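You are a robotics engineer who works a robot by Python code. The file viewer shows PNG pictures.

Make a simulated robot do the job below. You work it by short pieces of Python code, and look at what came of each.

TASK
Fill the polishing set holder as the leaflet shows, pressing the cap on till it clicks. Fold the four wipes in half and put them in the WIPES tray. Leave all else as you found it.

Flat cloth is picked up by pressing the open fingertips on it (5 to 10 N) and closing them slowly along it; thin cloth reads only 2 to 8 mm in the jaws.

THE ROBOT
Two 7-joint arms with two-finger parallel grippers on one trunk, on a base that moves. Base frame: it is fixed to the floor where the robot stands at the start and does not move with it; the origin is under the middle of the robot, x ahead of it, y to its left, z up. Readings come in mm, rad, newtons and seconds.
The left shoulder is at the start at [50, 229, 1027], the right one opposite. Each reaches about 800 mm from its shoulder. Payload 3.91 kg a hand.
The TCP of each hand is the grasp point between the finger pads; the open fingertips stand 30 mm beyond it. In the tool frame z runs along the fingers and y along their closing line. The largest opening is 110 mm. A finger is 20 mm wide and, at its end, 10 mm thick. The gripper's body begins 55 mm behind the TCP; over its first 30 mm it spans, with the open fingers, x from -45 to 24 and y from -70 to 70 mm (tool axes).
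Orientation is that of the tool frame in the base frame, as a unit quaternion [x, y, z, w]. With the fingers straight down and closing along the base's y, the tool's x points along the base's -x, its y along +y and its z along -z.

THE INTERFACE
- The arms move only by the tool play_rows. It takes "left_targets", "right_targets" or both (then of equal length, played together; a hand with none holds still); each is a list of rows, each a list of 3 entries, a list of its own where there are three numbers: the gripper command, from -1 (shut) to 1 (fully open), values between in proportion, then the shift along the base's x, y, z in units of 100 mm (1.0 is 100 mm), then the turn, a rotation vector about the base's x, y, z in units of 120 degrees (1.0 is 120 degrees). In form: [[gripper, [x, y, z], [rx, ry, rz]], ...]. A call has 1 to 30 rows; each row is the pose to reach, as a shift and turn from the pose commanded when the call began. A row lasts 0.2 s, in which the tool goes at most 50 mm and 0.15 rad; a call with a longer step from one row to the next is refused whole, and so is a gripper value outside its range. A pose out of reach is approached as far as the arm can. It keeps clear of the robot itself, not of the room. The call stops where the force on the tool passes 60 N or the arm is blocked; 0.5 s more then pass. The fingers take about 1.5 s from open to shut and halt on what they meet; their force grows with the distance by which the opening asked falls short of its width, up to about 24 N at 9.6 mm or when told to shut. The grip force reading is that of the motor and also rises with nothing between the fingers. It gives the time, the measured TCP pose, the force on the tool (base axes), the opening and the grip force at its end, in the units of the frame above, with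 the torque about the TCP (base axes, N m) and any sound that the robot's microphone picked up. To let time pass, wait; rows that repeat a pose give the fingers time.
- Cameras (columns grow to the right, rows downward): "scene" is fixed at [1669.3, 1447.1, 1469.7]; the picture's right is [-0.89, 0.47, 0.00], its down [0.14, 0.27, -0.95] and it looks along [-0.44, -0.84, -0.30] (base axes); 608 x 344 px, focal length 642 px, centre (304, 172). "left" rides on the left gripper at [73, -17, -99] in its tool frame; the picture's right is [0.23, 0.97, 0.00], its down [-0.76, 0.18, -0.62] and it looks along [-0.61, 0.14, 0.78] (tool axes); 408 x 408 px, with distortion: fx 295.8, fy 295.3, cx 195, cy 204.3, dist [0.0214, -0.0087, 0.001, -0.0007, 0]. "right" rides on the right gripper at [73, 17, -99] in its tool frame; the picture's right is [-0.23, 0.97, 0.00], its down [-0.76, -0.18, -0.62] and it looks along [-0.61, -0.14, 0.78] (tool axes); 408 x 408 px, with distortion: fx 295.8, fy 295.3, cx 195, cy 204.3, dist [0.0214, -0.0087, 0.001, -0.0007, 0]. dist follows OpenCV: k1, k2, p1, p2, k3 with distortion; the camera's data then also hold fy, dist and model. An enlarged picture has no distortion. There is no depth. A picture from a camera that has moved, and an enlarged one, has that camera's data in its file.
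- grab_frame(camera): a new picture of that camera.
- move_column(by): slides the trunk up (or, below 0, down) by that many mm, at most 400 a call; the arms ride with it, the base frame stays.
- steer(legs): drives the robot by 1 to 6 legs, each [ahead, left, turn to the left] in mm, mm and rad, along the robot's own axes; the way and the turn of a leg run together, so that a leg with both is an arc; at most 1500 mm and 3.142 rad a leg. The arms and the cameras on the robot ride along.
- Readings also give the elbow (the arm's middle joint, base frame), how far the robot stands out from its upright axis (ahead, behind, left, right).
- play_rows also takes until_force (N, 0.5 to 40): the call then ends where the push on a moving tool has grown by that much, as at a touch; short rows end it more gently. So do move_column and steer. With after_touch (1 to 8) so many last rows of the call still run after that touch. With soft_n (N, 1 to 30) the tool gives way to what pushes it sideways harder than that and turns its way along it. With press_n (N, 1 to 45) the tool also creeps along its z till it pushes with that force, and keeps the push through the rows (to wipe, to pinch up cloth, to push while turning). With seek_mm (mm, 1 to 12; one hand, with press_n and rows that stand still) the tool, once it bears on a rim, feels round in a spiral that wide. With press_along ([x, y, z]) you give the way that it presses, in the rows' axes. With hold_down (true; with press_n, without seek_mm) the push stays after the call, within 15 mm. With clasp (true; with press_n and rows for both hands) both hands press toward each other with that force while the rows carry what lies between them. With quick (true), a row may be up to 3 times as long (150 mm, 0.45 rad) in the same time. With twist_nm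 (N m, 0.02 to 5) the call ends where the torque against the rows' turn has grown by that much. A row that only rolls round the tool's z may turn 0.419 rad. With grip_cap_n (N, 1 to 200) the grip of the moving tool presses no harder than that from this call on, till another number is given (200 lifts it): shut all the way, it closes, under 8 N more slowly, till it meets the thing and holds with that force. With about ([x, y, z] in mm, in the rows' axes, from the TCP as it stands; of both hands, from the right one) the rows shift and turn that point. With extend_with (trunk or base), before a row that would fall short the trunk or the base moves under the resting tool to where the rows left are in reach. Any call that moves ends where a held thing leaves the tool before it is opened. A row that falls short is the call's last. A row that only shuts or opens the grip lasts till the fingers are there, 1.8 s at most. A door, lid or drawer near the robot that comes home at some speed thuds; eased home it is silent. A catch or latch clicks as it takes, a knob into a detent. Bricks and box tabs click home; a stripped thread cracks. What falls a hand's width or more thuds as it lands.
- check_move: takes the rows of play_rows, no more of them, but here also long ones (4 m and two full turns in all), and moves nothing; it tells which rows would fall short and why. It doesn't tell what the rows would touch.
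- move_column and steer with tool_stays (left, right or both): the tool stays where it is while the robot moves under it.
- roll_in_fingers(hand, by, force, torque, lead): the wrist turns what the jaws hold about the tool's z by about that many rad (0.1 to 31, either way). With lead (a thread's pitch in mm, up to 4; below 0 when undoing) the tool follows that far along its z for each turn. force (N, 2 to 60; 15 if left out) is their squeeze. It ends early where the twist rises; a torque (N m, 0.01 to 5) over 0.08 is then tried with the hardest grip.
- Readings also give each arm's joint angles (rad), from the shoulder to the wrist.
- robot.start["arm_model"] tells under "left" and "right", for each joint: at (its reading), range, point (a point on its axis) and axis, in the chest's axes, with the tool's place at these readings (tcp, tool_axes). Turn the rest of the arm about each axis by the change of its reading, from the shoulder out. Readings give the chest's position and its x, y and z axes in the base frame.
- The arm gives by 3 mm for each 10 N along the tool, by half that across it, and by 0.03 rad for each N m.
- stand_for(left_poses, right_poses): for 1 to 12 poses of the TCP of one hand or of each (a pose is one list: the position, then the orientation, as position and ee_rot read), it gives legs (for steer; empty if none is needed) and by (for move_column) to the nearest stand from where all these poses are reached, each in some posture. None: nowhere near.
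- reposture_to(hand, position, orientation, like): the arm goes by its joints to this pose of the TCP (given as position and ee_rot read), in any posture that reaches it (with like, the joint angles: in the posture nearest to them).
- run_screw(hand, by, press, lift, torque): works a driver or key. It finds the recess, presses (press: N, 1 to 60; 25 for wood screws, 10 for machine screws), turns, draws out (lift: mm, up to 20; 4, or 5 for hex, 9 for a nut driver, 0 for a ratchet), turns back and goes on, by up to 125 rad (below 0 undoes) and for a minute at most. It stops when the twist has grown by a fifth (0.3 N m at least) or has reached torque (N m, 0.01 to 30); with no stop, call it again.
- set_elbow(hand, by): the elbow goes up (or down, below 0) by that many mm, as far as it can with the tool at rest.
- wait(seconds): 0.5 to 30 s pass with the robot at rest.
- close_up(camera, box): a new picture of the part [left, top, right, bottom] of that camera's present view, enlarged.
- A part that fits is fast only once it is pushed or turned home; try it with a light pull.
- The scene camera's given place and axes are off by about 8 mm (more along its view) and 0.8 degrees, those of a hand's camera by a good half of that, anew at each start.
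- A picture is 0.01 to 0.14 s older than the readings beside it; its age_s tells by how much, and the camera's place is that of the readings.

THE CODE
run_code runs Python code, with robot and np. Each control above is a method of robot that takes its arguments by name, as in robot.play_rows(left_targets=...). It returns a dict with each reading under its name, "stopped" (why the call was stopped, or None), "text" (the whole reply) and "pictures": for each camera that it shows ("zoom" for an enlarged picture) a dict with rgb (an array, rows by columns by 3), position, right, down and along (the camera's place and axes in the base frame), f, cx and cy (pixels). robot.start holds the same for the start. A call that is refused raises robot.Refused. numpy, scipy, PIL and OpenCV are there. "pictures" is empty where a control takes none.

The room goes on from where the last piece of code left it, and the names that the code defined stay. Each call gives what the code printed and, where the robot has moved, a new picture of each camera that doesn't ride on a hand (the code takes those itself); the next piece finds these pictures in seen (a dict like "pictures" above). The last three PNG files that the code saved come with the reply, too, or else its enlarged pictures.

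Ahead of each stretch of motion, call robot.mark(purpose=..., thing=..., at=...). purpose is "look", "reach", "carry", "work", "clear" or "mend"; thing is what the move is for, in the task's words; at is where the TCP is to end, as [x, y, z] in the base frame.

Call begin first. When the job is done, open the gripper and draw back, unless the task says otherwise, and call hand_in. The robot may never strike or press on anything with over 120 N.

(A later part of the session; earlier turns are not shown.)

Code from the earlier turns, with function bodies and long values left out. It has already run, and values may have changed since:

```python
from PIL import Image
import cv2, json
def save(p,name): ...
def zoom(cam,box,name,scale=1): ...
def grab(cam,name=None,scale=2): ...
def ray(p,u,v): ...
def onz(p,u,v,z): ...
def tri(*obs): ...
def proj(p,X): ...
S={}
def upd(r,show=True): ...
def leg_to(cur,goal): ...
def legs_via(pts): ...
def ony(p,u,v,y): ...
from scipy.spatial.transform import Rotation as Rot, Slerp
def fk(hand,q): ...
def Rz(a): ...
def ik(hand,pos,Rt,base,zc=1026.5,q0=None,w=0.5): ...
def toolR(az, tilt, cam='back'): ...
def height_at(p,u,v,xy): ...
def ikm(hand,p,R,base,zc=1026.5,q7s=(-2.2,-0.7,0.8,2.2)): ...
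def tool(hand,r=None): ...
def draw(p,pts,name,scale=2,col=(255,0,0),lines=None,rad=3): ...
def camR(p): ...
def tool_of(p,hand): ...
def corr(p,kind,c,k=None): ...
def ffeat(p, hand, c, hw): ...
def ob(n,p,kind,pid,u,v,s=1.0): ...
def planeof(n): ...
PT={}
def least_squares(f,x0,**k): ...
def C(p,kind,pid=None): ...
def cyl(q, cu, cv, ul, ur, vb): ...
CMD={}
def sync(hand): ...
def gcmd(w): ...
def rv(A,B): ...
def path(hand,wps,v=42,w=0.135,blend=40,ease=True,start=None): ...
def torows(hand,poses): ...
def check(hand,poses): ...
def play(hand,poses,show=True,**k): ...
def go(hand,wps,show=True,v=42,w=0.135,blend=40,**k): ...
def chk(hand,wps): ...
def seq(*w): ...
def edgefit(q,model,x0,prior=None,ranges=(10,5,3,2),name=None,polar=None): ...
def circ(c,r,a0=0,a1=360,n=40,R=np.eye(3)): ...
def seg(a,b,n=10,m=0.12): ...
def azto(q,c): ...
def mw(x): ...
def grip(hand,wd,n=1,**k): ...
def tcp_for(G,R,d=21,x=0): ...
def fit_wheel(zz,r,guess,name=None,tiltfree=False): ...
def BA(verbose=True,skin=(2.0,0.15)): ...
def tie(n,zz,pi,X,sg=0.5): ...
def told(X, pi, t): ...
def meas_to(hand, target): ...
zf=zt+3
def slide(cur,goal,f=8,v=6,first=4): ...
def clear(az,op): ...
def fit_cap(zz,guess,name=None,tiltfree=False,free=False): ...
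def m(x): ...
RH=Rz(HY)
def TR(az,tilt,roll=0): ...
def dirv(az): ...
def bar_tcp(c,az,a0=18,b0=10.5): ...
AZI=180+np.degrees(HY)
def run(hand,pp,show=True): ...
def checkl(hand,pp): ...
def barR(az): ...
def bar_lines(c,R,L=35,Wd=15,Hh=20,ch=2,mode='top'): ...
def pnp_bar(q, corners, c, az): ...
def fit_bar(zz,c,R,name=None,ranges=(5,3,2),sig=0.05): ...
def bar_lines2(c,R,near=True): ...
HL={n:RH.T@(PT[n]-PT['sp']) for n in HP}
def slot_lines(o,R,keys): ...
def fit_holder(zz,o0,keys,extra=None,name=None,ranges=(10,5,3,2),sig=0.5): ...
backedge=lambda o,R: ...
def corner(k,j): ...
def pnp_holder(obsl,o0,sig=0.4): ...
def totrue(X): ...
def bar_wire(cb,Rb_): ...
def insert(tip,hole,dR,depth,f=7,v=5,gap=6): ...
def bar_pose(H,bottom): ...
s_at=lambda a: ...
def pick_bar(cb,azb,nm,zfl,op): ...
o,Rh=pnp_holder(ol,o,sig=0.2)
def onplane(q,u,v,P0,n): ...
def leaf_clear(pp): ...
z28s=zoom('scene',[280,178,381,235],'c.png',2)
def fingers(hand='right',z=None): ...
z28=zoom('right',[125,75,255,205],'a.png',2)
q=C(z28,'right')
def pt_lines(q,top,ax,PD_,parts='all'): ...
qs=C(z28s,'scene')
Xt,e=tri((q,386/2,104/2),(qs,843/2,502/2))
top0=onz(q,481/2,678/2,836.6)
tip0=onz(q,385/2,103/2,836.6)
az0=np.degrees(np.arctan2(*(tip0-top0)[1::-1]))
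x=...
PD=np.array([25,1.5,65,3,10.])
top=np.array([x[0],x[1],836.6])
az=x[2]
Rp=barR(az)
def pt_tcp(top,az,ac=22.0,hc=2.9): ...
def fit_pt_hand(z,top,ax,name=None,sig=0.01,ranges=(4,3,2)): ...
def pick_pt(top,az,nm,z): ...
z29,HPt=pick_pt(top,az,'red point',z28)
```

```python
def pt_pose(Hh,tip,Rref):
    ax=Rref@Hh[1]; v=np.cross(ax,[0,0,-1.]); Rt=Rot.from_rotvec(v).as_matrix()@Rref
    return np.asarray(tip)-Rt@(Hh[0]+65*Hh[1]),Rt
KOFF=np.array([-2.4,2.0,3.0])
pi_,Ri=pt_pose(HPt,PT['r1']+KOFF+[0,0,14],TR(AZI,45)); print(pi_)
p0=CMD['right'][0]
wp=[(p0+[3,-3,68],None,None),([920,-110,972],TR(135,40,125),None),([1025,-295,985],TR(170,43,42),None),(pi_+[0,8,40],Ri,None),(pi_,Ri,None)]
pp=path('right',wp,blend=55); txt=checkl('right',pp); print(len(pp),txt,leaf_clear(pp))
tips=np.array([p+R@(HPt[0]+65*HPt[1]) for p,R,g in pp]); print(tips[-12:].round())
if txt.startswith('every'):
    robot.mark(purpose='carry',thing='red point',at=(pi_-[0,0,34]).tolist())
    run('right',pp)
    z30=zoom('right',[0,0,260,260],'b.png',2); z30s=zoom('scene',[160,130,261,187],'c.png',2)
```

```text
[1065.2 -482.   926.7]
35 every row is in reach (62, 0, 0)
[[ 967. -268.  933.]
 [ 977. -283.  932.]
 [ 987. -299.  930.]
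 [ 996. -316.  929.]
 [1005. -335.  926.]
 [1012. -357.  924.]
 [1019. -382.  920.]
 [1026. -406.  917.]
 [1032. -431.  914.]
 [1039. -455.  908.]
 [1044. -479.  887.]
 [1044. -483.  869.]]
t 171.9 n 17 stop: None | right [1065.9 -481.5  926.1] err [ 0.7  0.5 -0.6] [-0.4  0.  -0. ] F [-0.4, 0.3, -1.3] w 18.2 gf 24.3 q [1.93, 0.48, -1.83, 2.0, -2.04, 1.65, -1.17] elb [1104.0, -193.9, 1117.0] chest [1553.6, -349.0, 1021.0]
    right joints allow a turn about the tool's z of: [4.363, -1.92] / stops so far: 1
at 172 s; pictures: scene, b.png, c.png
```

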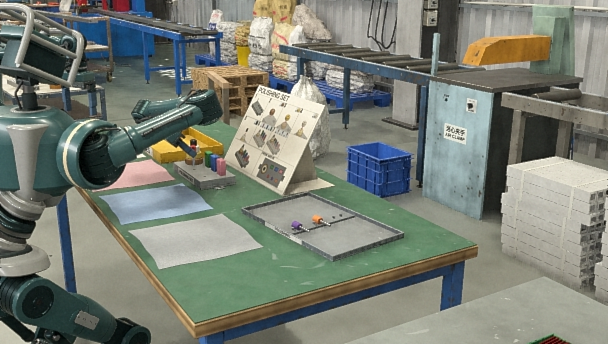

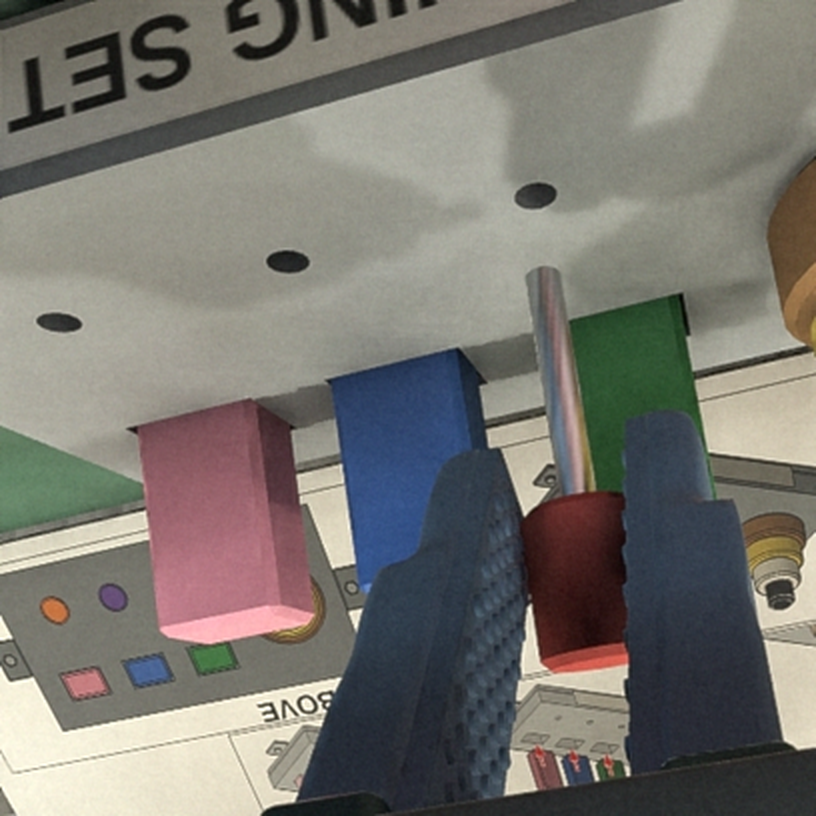

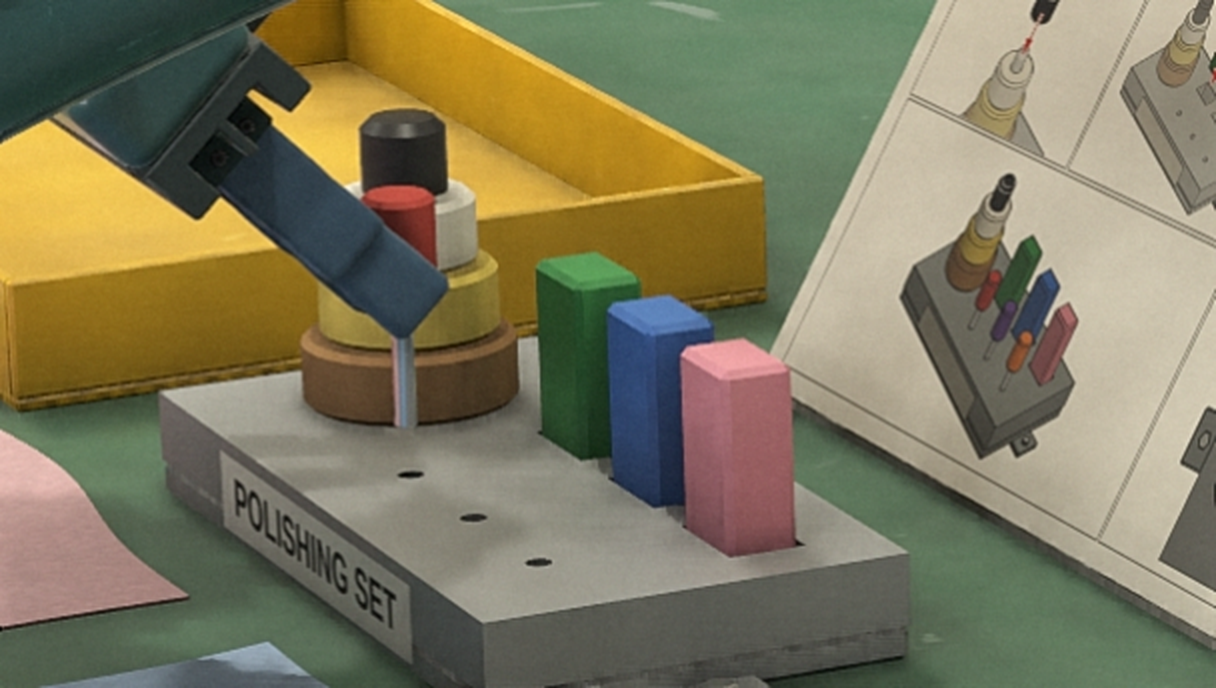

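```python
def blob(z,u,v,r=16):
    im=np.asarray(z['rgb'],float).mean(2); u/=2; v/=2; x0,y0=int(u-r),int(v-r); W=im[max(y0,0):y0+2*r,max(x0,0):x0+2*r]
    bg=np.median(W); lo=np.percentile(W,3); m=(W<(bg+lo*1.3)/2).astype(np.uint8)
    n,lab,st,ce=cv2.connectedComponentsWithStats(m); k=1+np.argmax(st[1:,4]); return (ce[k]+[max(x0,0)+0.5,max(y0,0)+0.5])*2
def shank_scene(zs_,tipt,axt):
    """lateral offset (mm, to the picture's right) of the true shank from the modelled one"""
    qs=C(zs_,'scene'); w=np.asarray(qs['position'])-tipt; w[2]=0; w/=np.linalg.norm(w); s=np.array([-w[1],w[0],0]); 
    if s@qs['right']<0: s=-s
    m=lambda x:[seg(tipt-axt*1+s*(x[0]+k*3),tipt-axt*23+s*(x[0]+k*3),16,0.03) for k in(1,-1)]
    x=edgefit(qs,m,[0.],ranges=(3,1.5)); return x[0],s,m(x)
def align_pt(z,zs_,Hh,key,holes,extra=[]):
    global o,Rh
    ol=[(z,HL[k],blob(z,*uv)) for k,uv in holes.items()]+extra
    o,Rh=pnp_holder(ol,o,sig=0.3)
    t,R=tool_of(z,'right'); Hh=fit_pt_hand(z,t+R@Hh[0],R@Hh[1],sig=0.004,ranges=(2,1.5))
    tip=t+R@(Hh[0]+65*Hh[1]); ax=R@Hh[1]; hole=o+Rh@HL[key]
    d,s,Ls=shank_scene(zs_,totrue(tip),RH@Rh.T@ax)
    cam=np.asarray(C(z,'right')['position']); rd=(tip-cam)/np.linalg.norm(tip-cam); tip2=tip+rd*d/(rd@s)
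    print('tip',tip,'scene says',round(d,2),'->',tip2,'hole',hole,'lean deg',np.degrees(np.cross(ax,-Rh[:,2])).round(2).tolist())
    draw(C(zs_,'scene'),[],'c.png',lines=Ls+[circ(PT[key],3.65)]); u,v=proj(C(zs_,'scene'),PT[key])[0]*2
    Image.open('c.png').crop((int(u-110),int(v-140),int(u+110),int(v+25))).resize((880,660),Image.LANCZOS).save('c.png')
    return tip2,hole,np.cross(ax,-Rh[:,2]),Hh
tip,hole,dR,HPt=align_pt(z30,z30s,HPt,'r1',dict(r1=(535,195),r2=(288,261),r3=(59,322)),[(z30,corner('s3','d'),(127,429)),(z30,corner('s2','d'),(325,381)),(z30,corner('s1','a'),(682,293))])
```

```text
res [-0.1  0.4 -0.3 -0.  -0.2  0.4 -0.3 -0.1  1.1 -0.8  0.1 -0.   0.5  0.7 -0.4] rot [0.14, 0.22, -0.12] offset [-3.2  1.7  2.4]
fit [1043.89, -481.88, 933.17, 0.0, -0.0] n 77 / 85 med 0.04
 top in tool [-20.   -0.   10.1] axis [0.702, -0.005, 0.712]
fit [-0.11] n 36 / 36 med 0.23
tip [1043.9 -482.4  868.2] scene says -0.11 -> [1044.  -482.4  868.2] hole [1042.9 -483.4  853.8] lean deg [0.58, 0.21, -0.0]
at 172 s; pictures: c.png
```

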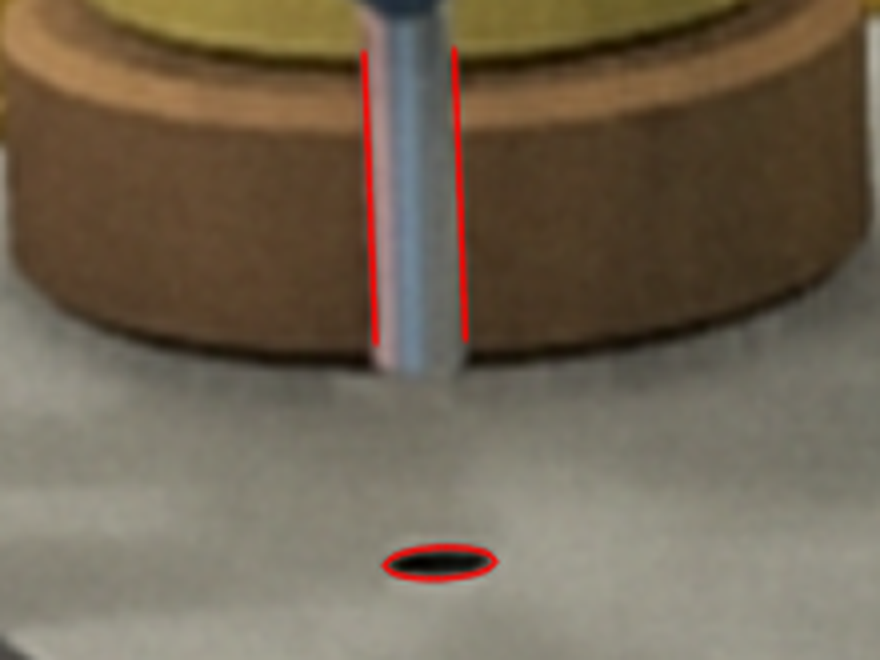

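```python
def hover(tip,hole,dR,gap=3.5):
    p,R,g=CMD['right']; t,_=tool('right'); e=p-t; Rm=Rot.from_rotvec(dR).as_matrix()
    pe=hole+Rm@(t-tip)+e+[0,0,gap]; return go('right',[(pe,Rm@R,None)],v=8,show=False)
def realign(Hh,key,keys):
    z=zoom('right',[0,0,260,260],'b.png',2); zs_=zoom('scene',[160,130,261,187],'c.png',2); q=C(z,'right')
    hs={k:tuple(proj(q,o+Rh@HL[k])[0]*2) for k in keys}
    return z,zs_,hs
hover(tip,hole,dR)
z31,z31s,hs=realign(HPt,'r1',['r1','r2','r3']); print(hs)
```

```text
{'r1': (np.float64(543.0347503963152), np.float64(258.34576543018534)), 'r2': (np.float64(290.4043628094799), np.float64(319.6148697093474)), 'r3': (np.float64(58.738522255082785), np.float64(376.67022711809227))}
at 173 s; pictures: scene, b.png, c.png
```

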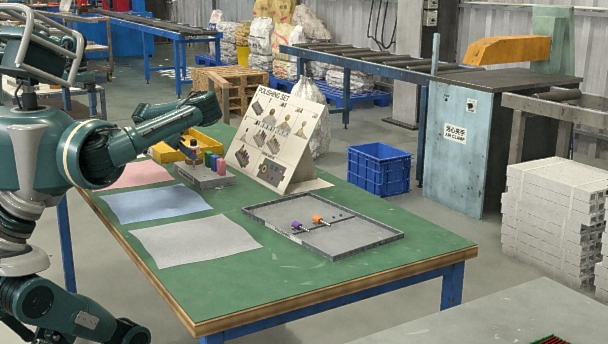

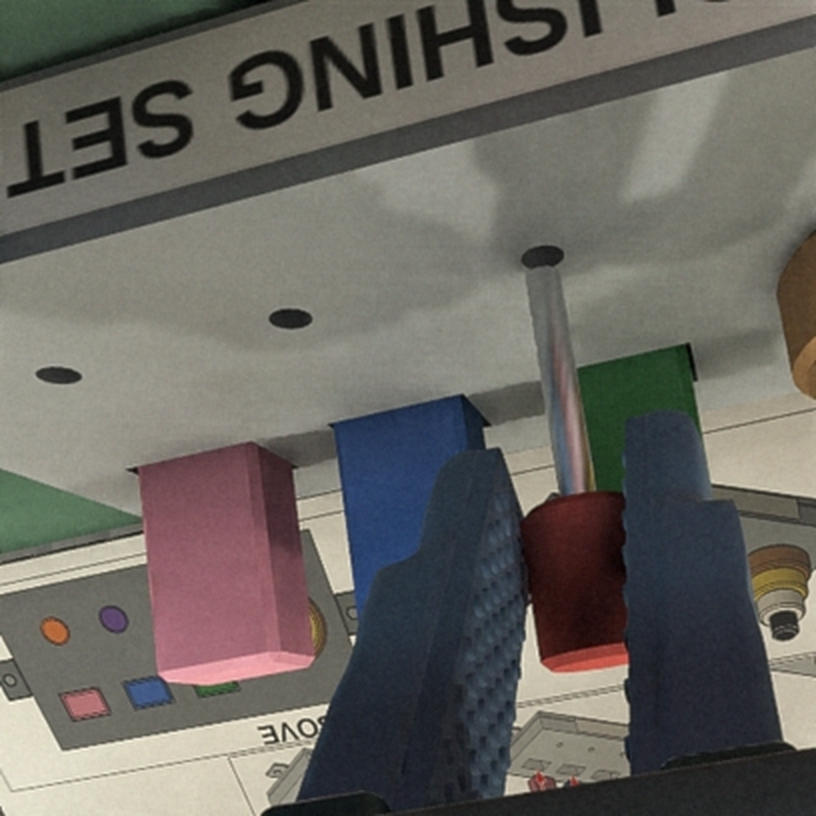

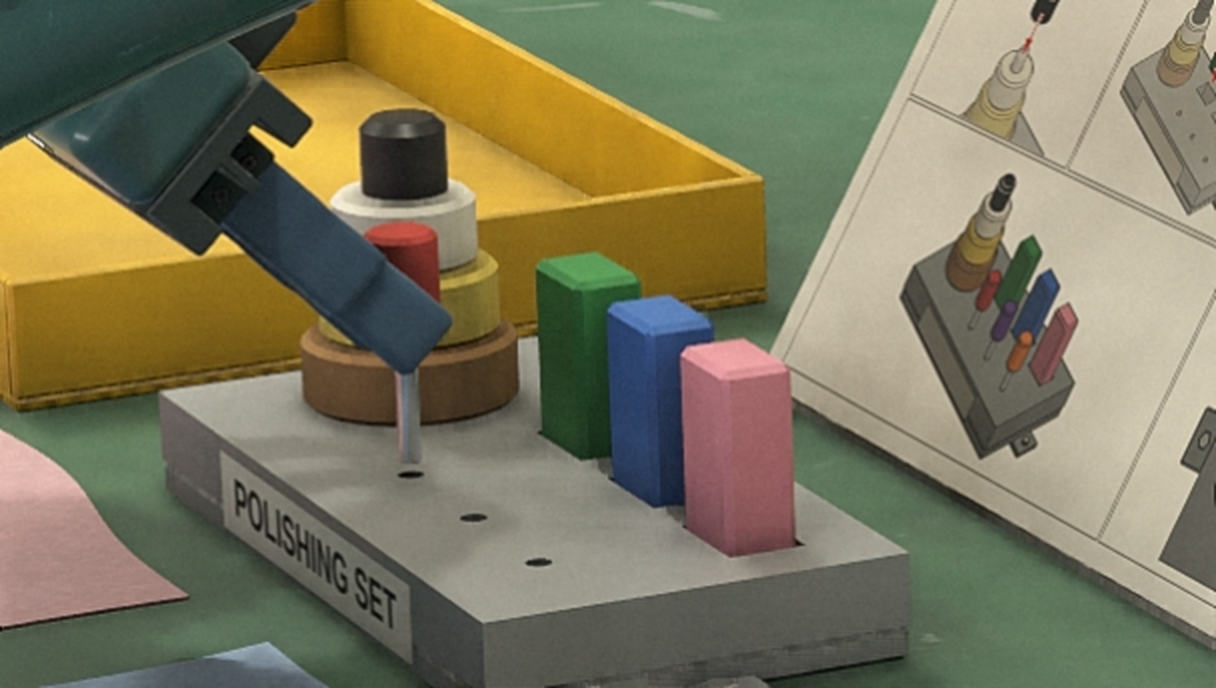

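```python
def down(total,dxy=(0,0),f=5):
    p,R,g=CMD['right']; t0,_=tool('right')
    ds=[1.5,3.5,6,10,14,18,21]+list(np.arange(23.5,total,2))+[total]
    r=play('right',[[p+[dxy[0],dxy[1],-d_],R,g] for d_ in ds],until_force=f); dz=(t0-tool('right')[0])[2]; print('went',round(dz,1)); return dz
dz=down(26.5)
z32=zoom('right',[0,0,260,260],'b.png',2); zs=zoom('scene',[160,130,261,187],'c.png',2)
```

```text
t 175.6 n 10 stop: stopped in row 10 (right hand): the force on the tool changed by as much as was asked; the commanded pose now lies on the row's line, as far along as the tool got | right [1064.6 -482.9  891.2] err [0.3 0.7 2. ] [-0.3  0.3 -0.2] F [-1.2, 0.5, -0.9] w 18.2 gf 23.6 q [1.87, 0.46, -1.88, 2.0, -2.11, 1.63, -1.12] elb [1099.9, -203.0, 1101.0] chest [1553.6, -349.0, 1020.9]
    right joints allow a turn about the tool's z of: [4.363, -2.094] / stops so far: 1 / stopped in row 10 (right hand): the force on the tool changed by as much as was asked; the commanded pose now lies on the row's line, as far along as the tool got
went 22.9
at 176 s; pictures: scene, b.png, c.png
```

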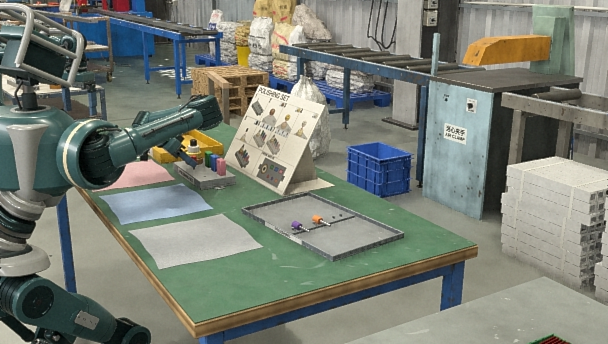

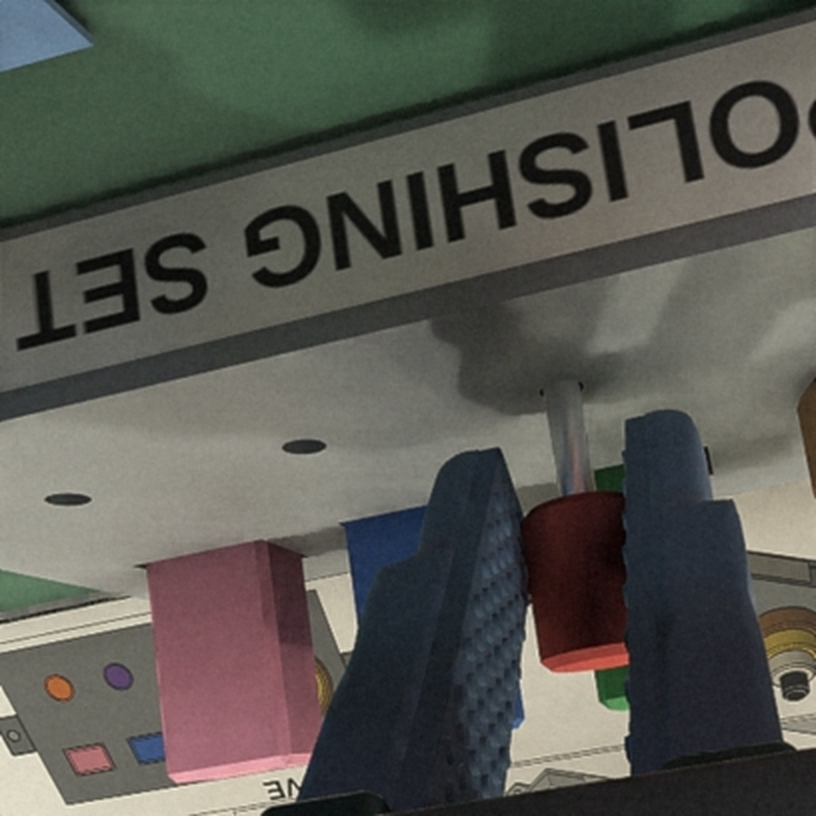

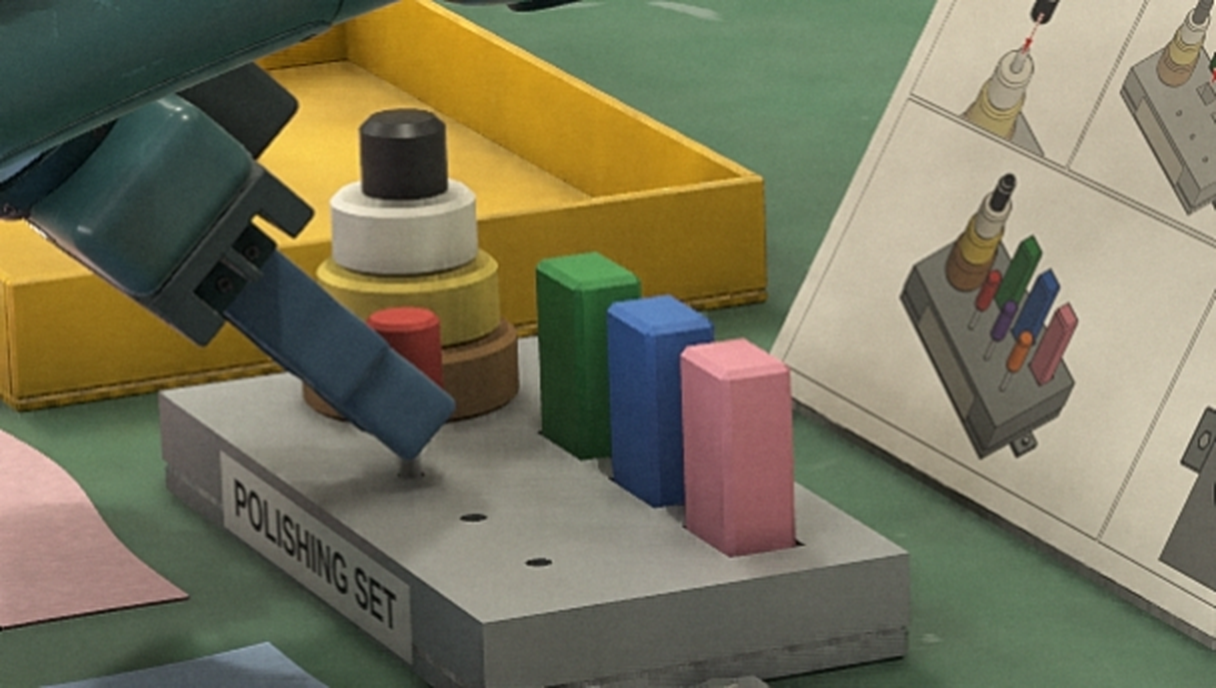

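```python
t,R=tool_of(z32,'right'); TIP1=t+R@(HPt[0]+65*HPt[1]); RI1=R.copy(); print(TIP1)
CMD['right'][0]=CMD['right'][0]+[-0.3,-0.5,0.3]
def to_point(top,az,nm,prev):
    p0,Ri,_=CMD['right']; gt=pt_tcp(top,az); pre=gt-22*dirv(az)+[0,0,52]
    wp=[(p0+[18,1,68],Ri,None),([1020,-300,985],TR(165,42,55),None),([(965+pre[0])/2,-115,968],TR(135,40,125),None),(pre,TR(az,45,180),36)]
    pp=path('right',wp,blend=34,start=[p0,Ri,29]); txt=checkl('right',pp+[[gt,TR(az,45,180),36]]); print(len(pp),leaf_clear(pp),txt)
    if not txt.startswith('every'): return None
    robot.mark(purpose='clear',thing=prev,at=(p0+[18,1,68]).tolist())
    grip('right',29.,show=False)
    robot.mark(purpose='reach',thing=nm,at=gt.tolist())
    run('right',pp)
    z=zoom('right',[125,75,255,205],'a.png',2); zs=zoom('scene',[265,180,366,237],'c.png',2)
    draw(C(zs,'scene'),[],'c.png',lines=fingers('right',z)); return z,zs
out=to_point(np.array([954.3,53.8,836.6]),99.6,'purple point','red point')
```

```text
[1042.4 -483.2  833.6]
35 (90, 19, 13) every row is in reach
t 184.6 n 17 stop: None | right [956.8  40.1 909.9] err [0.1 0.2 0.1] [ 0.2 -0.1  0.1] F [-0.4, 1.0, 0.3] w 35.2 gf 0.1 q [1.78, 1.54, -1.71, 1.72, -2.29, 1.98, 1.91] elb [1223.1, 83.0, 1023.8] chest [1553.6, -349.0, 1020.9]
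    right joints allow a turn about the tool's z of: [1.047, -4.887] / stops so far: 1
at 185 s; pictures: scene, a.png, c.png
```

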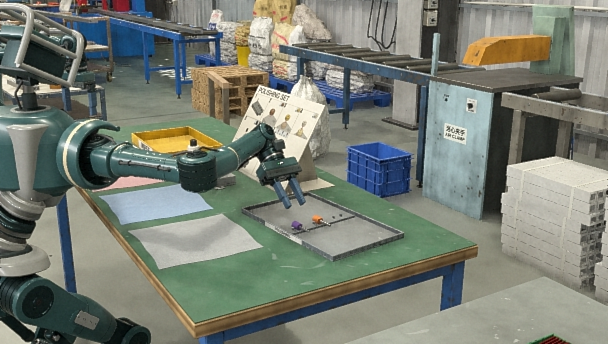

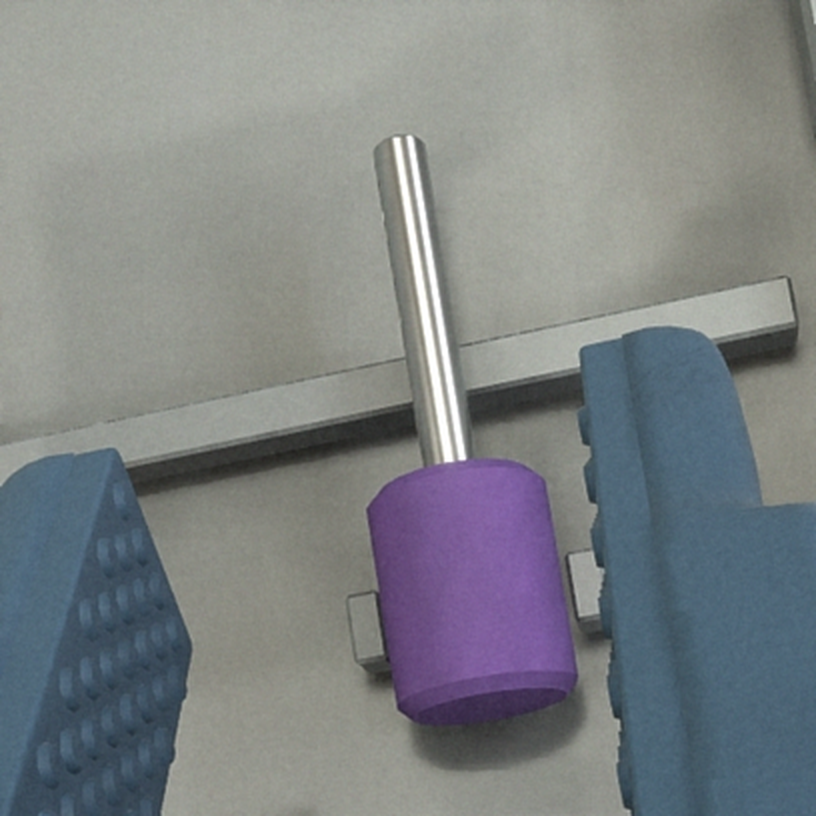

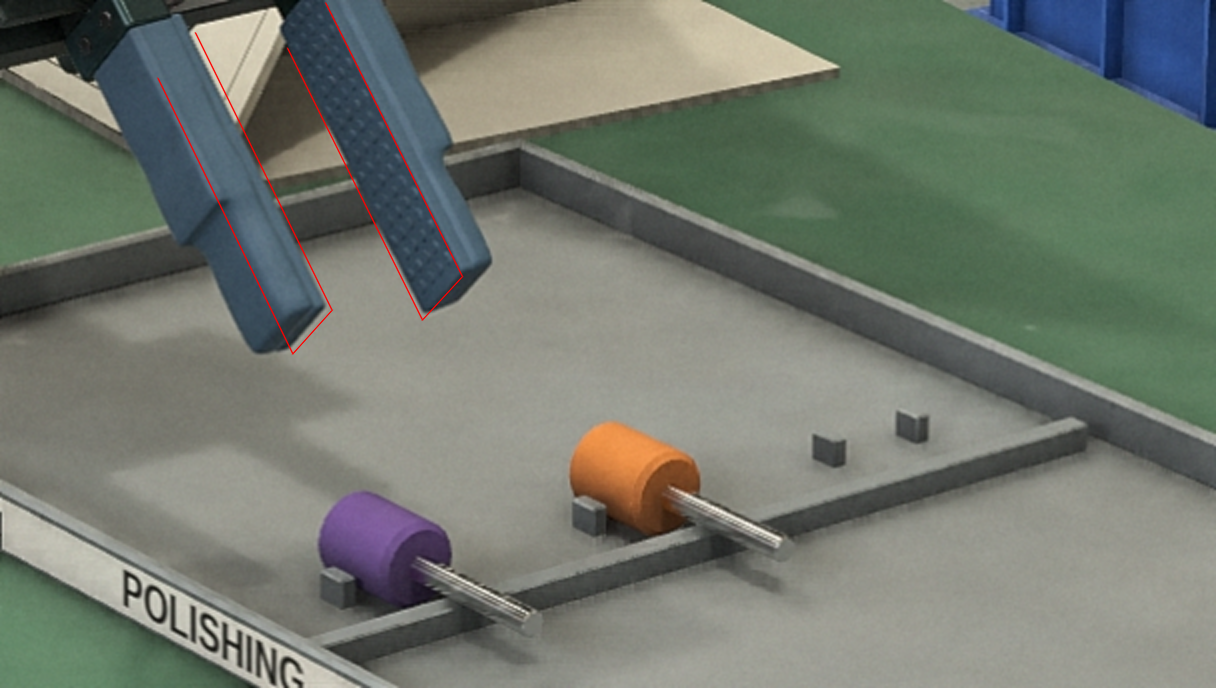

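```python
def fit_pt_tray(z,topuv,tipuv,z0):
    q=C(z,'right'); a=onz(q,topuv[0]/2,topuv[1]/2,z0); b=onz(q,tipuv[0]/2,tipuv[1]/2,z0); az0=np.degrees(np.arctan2(*(b-a)[1::-1]))
    x=edgefit(q,lambda x:pt_lines(q,x[:3],dirv(x[3]),[24.92,1.53,64.5,2.98,9.98]),[*a,az0],prior=lambda x:[(x[2]-z0)/2.],ranges=(3,2,2)); return x[:3],x[3]
def carry_pt(Hh,key,nm,tipref):
    pi_,Ri=pt_pose(Hh,tipref+[0,0,20.2+11],RI1); p0=CMD['right'][0]
    wp=[(p0+[2,-3,60],None,None),([(965+p0[0])/2,-115,965],TR(135,40,125),None),([1025,-280,980],TR(170,43,42),None),(pi_+[0,8,42],Ri,None),(pi_,Ri,None)]
    pp=path('right',wp,blend=55); txt=checkl('right',pp); print(len(pp),txt,leaf_clear(pp))
    if not txt.startswith('every'): return None
    robot.mark(purpose='carry',thing=nm,at=(pi_-[0,0,31]).tolist())
    run('right',pp)
    return zoom('right',[0,0,260,260],'b.png',2),zoom('scene',[160,130,261,187],'c.png',2)
top,az=fit_pt_tray(out[0],(490,705),(399,141),835.5)
if abs(top[2]-835.5)<1.5:
    z33,HP2=pick_pt(top,az,'purple point',out[0]); Image.open('b.png').save('a.png')
    if 17<S['right_gripper_width']<20.5 and np.linalg.norm(HP2[0]-HPt[0])<2.5:
        out2=carry_pt(HP2,'r2','purple point',TIP1+RH@[0.3,44.9,0])
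```

```text
fit [954.71, 53.52, 834.37, 99.78] n 96 / 105 med 0.25
every row is in reach
t 186.4 n 5 stop: None | right [953.8  60.3 855.4] err [ 0.2 -0.4 -0.3] [ 0.3 -0.1  0. ] F [-1.7, 1.1, 1.5] w 18.5 gf 24.0 q [1.67, 1.57, -1.77, 1.69, -2.3, 1.82, 1.97] elb [1229.0, 87.0, 1019.1] chest [1553.6, -349.1, 1020.9]
    right joints allow a turn about the tool's z of: [0.873, -4.887] / stops so far: 1
hand vs aim [-0.4 -0.7 -0.5]
fit [954.65, 53.86, 834.83, -0.0, 0.01] n 64 / 85 med 0.33
 top in tool [-19.3   0.4   9.3] axis [0.695, -0.008, 0.719]
35 every row is in reach (90, 16, 13)
t 194.8 n 17 stop: None | right [1060.9 -437.2  922.4] err [ 0.2 -0.2 -0.6] [-0.1 -0.3  0.1] F [-0.5, 0.2, -1.6] w 18.5 gf 23.7 q [1.89, 0.64, -1.78, 2.13, -2.08, 1.68, -1.22] elb [1098.9, -146.0, 1099.0] chest [1553.6, -349.0, 1021.0]
    right joints allow a turn about the tool's z of: [4.363, -1.92] / stops so far: 1
at 195 s; pictures: scene, a.png, b.png, c.png
```

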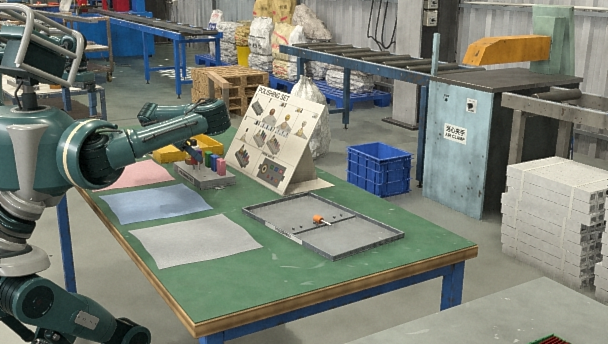

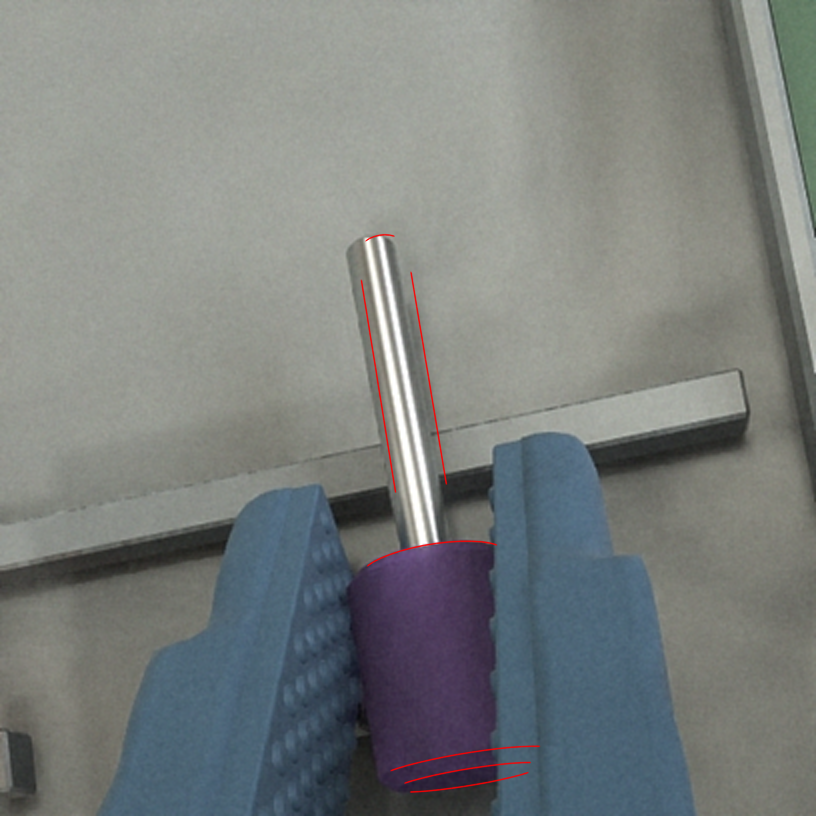

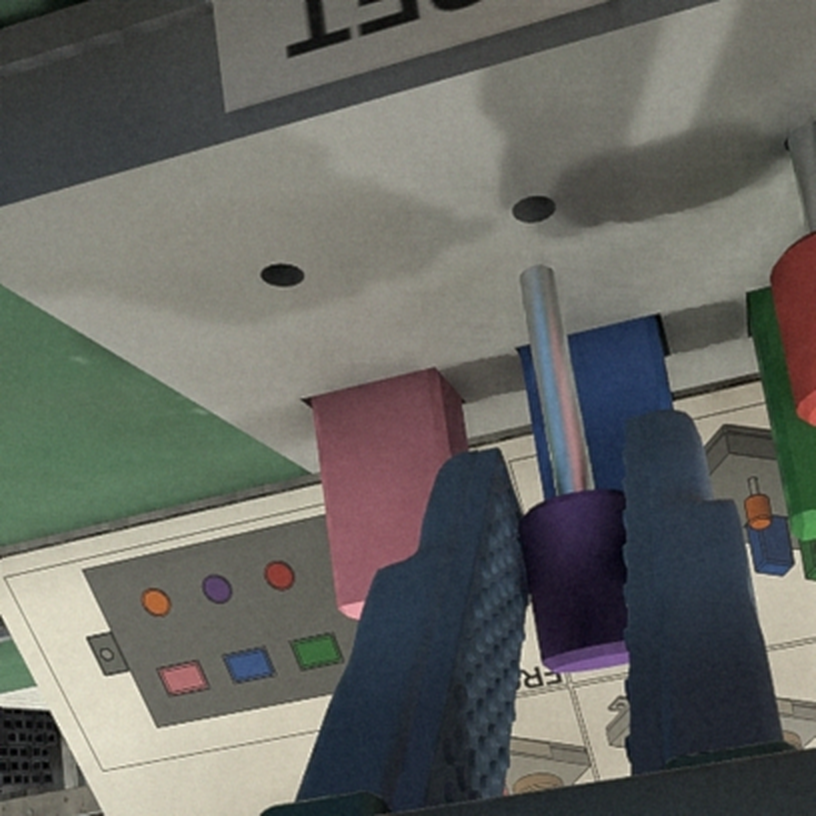

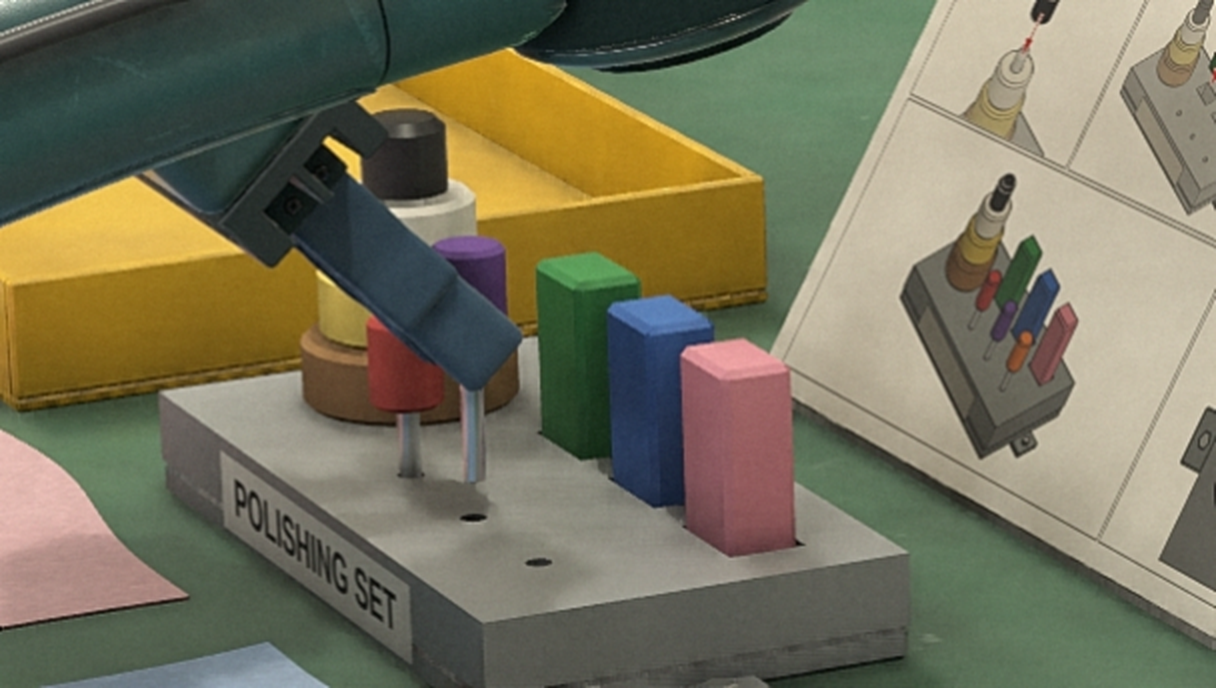

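```python
def tweak(z,Hh,du,dv):
    q=C(z,'right'); t,R=tool_of(z,'right'); top=t+R@Hh[0]; tip=top+65*R@Hh[1]; u,v=proj(q,tip)[0]; o_,d=ray(q,u+du/2,v+dv/2)
    tip2=o_+d*np.linalg.norm(tip-o_); g=top+18*R@Hh[1]; ax=(tip2-g)/np.linalg.norm(tip2-g)
    return (R.T@(tip2-65*ax-t),R.T@ax)
z34,z34s=out2
H0=tweak(z34,HPt,-6,-1.5)
tip,hole,dR,HP2=align_pt(z34,z34s,H0,'r2',dict(r2=(533,209),r3=(282,275)),[(z34,corner('s3','d'),(301,400)),(z34,corner('s2','d'),(516,349)),(z34,corner('s2','a'),(659,314)),(z34,corner('s1','d'),(746,293))])
if np.linalg.norm((tip-hole)[:2])<3:
    hover(tip,hole,dR)
    z35,z35s,hs=realign(HP2,'r2',['r2','r3'])
    Image.open('c.png').crop((370,400,590,565)).resize((880,660),Image.LANCZOS).save('c.png')
    z35c=zoom('right',[140,55,205,120],'b.png',2)
```

```text
res [-0.7  0.5 -0.1  0.2  0.1 -0.4  0.2 -0.7 -0.   0.   0.7  0.1  0.5  0.7 -1. ] rot [0.16, 0.21, -0.3] offset [-3.1  1.7  1.8]
fit [1039.2, -437.97, 928.97, -0.0, 0.0] n 78 / 85 med 0.23
 top in tool [-19.7   0.3  10. ] axis [0.704, -0.025, 0.709]
fit [-0.31] n 31 / 36 med 0.17
tip [1040.4 -437.   864. ] scene says -0.31 -> [1040.7 -437.1  864.2] hole [1041.  -438.5  853.2] lean deg [-0.67, 1.23, 0.01]
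at 196 s; pictures: scene, c.png, b.png
```

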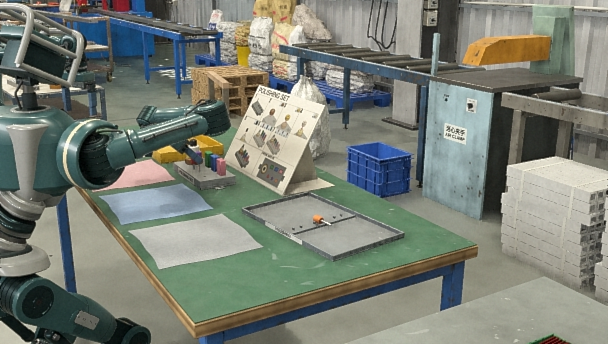

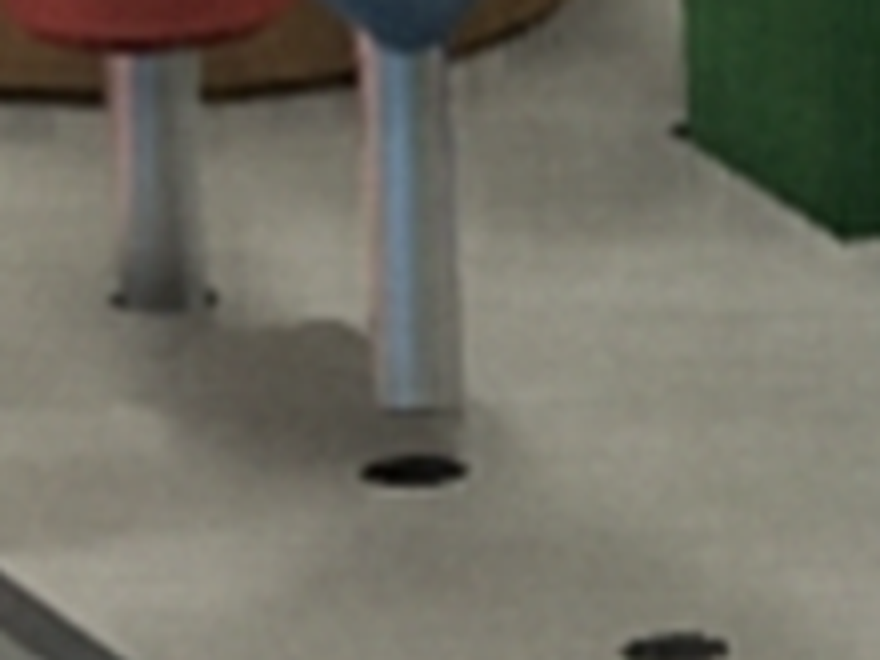

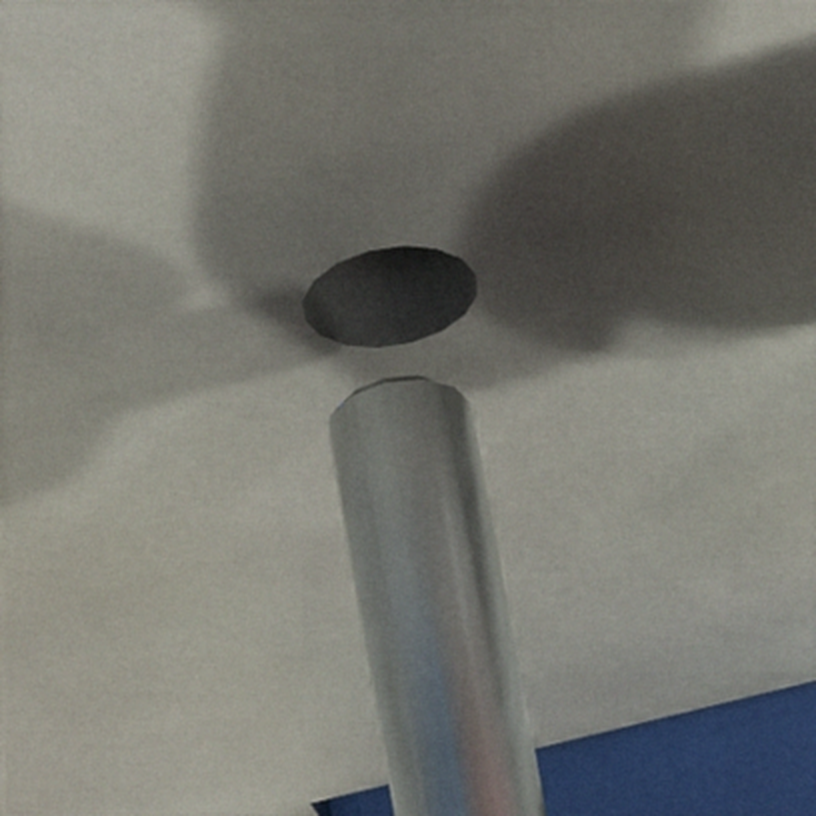

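```python
dz=down(27.0,(0.3,-0.35))
z36=zoom('right',[0,0,260,260],'b.png',2)
if dz>21.5:
    t,R=tool_of(z36,'right'); TIP2=t+R@(HP2[0]+65*HP2[1]); print(TIP2)
    out=to_point(np.array([885.5,42.2,836.0]),99.7,'orange point','purple point')
```

```text
t 198.4 n 10 stop: stopped in row 10 (right hand): the force on the tool changed by as much as was asked; the commanded pose now lies on the row's line, as far along as the tool got | right [1062.6 -438.   890.9] err [0.1 0.1 2.7] [ 0.3 -0.5  0.2] F [-0.6, 0.2, -0.2] w 18.5 gf 23.9 q [1.83, 0.63, -1.83, 2.15, -2.18, 1.67, -1.16] elb [1095.1, -152.0, 1083.0] chest [1553.6, -349.0, 1021.0]
    right joints allow a turn about the tool's z of: [4.363, -2.094] / stops so far: 1 / stopped in row 10 (right hand): the force on the tool changed by as much as was asked; the commanded pose now lies on the row's line, as far along as the tool got
went 24.7
[1040.9 -438.1  833. ]
35 (70, 19, 13) every row is in reach
t 206.9 n 17 stop: None | right [887.7  28.8 908.4] err [-0.2  0.5 -0.8] [-0.1  0.2 -0.1] F [-0.2, 1.1, 0.2] w 35.5 gf 0.0 q [1.78, 1.33, -1.77, 1.4, -2.27, 1.86, 1.85] elb [1174.0, 40.9, 1037.0] chest [1553.6, -349.0, 1021.2]
    right joints allow a turn about the tool's z of: [1.222, -4.887] / stops so far: 1
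at 207 s; pictures: scene, b.png, a.png, c.png
```

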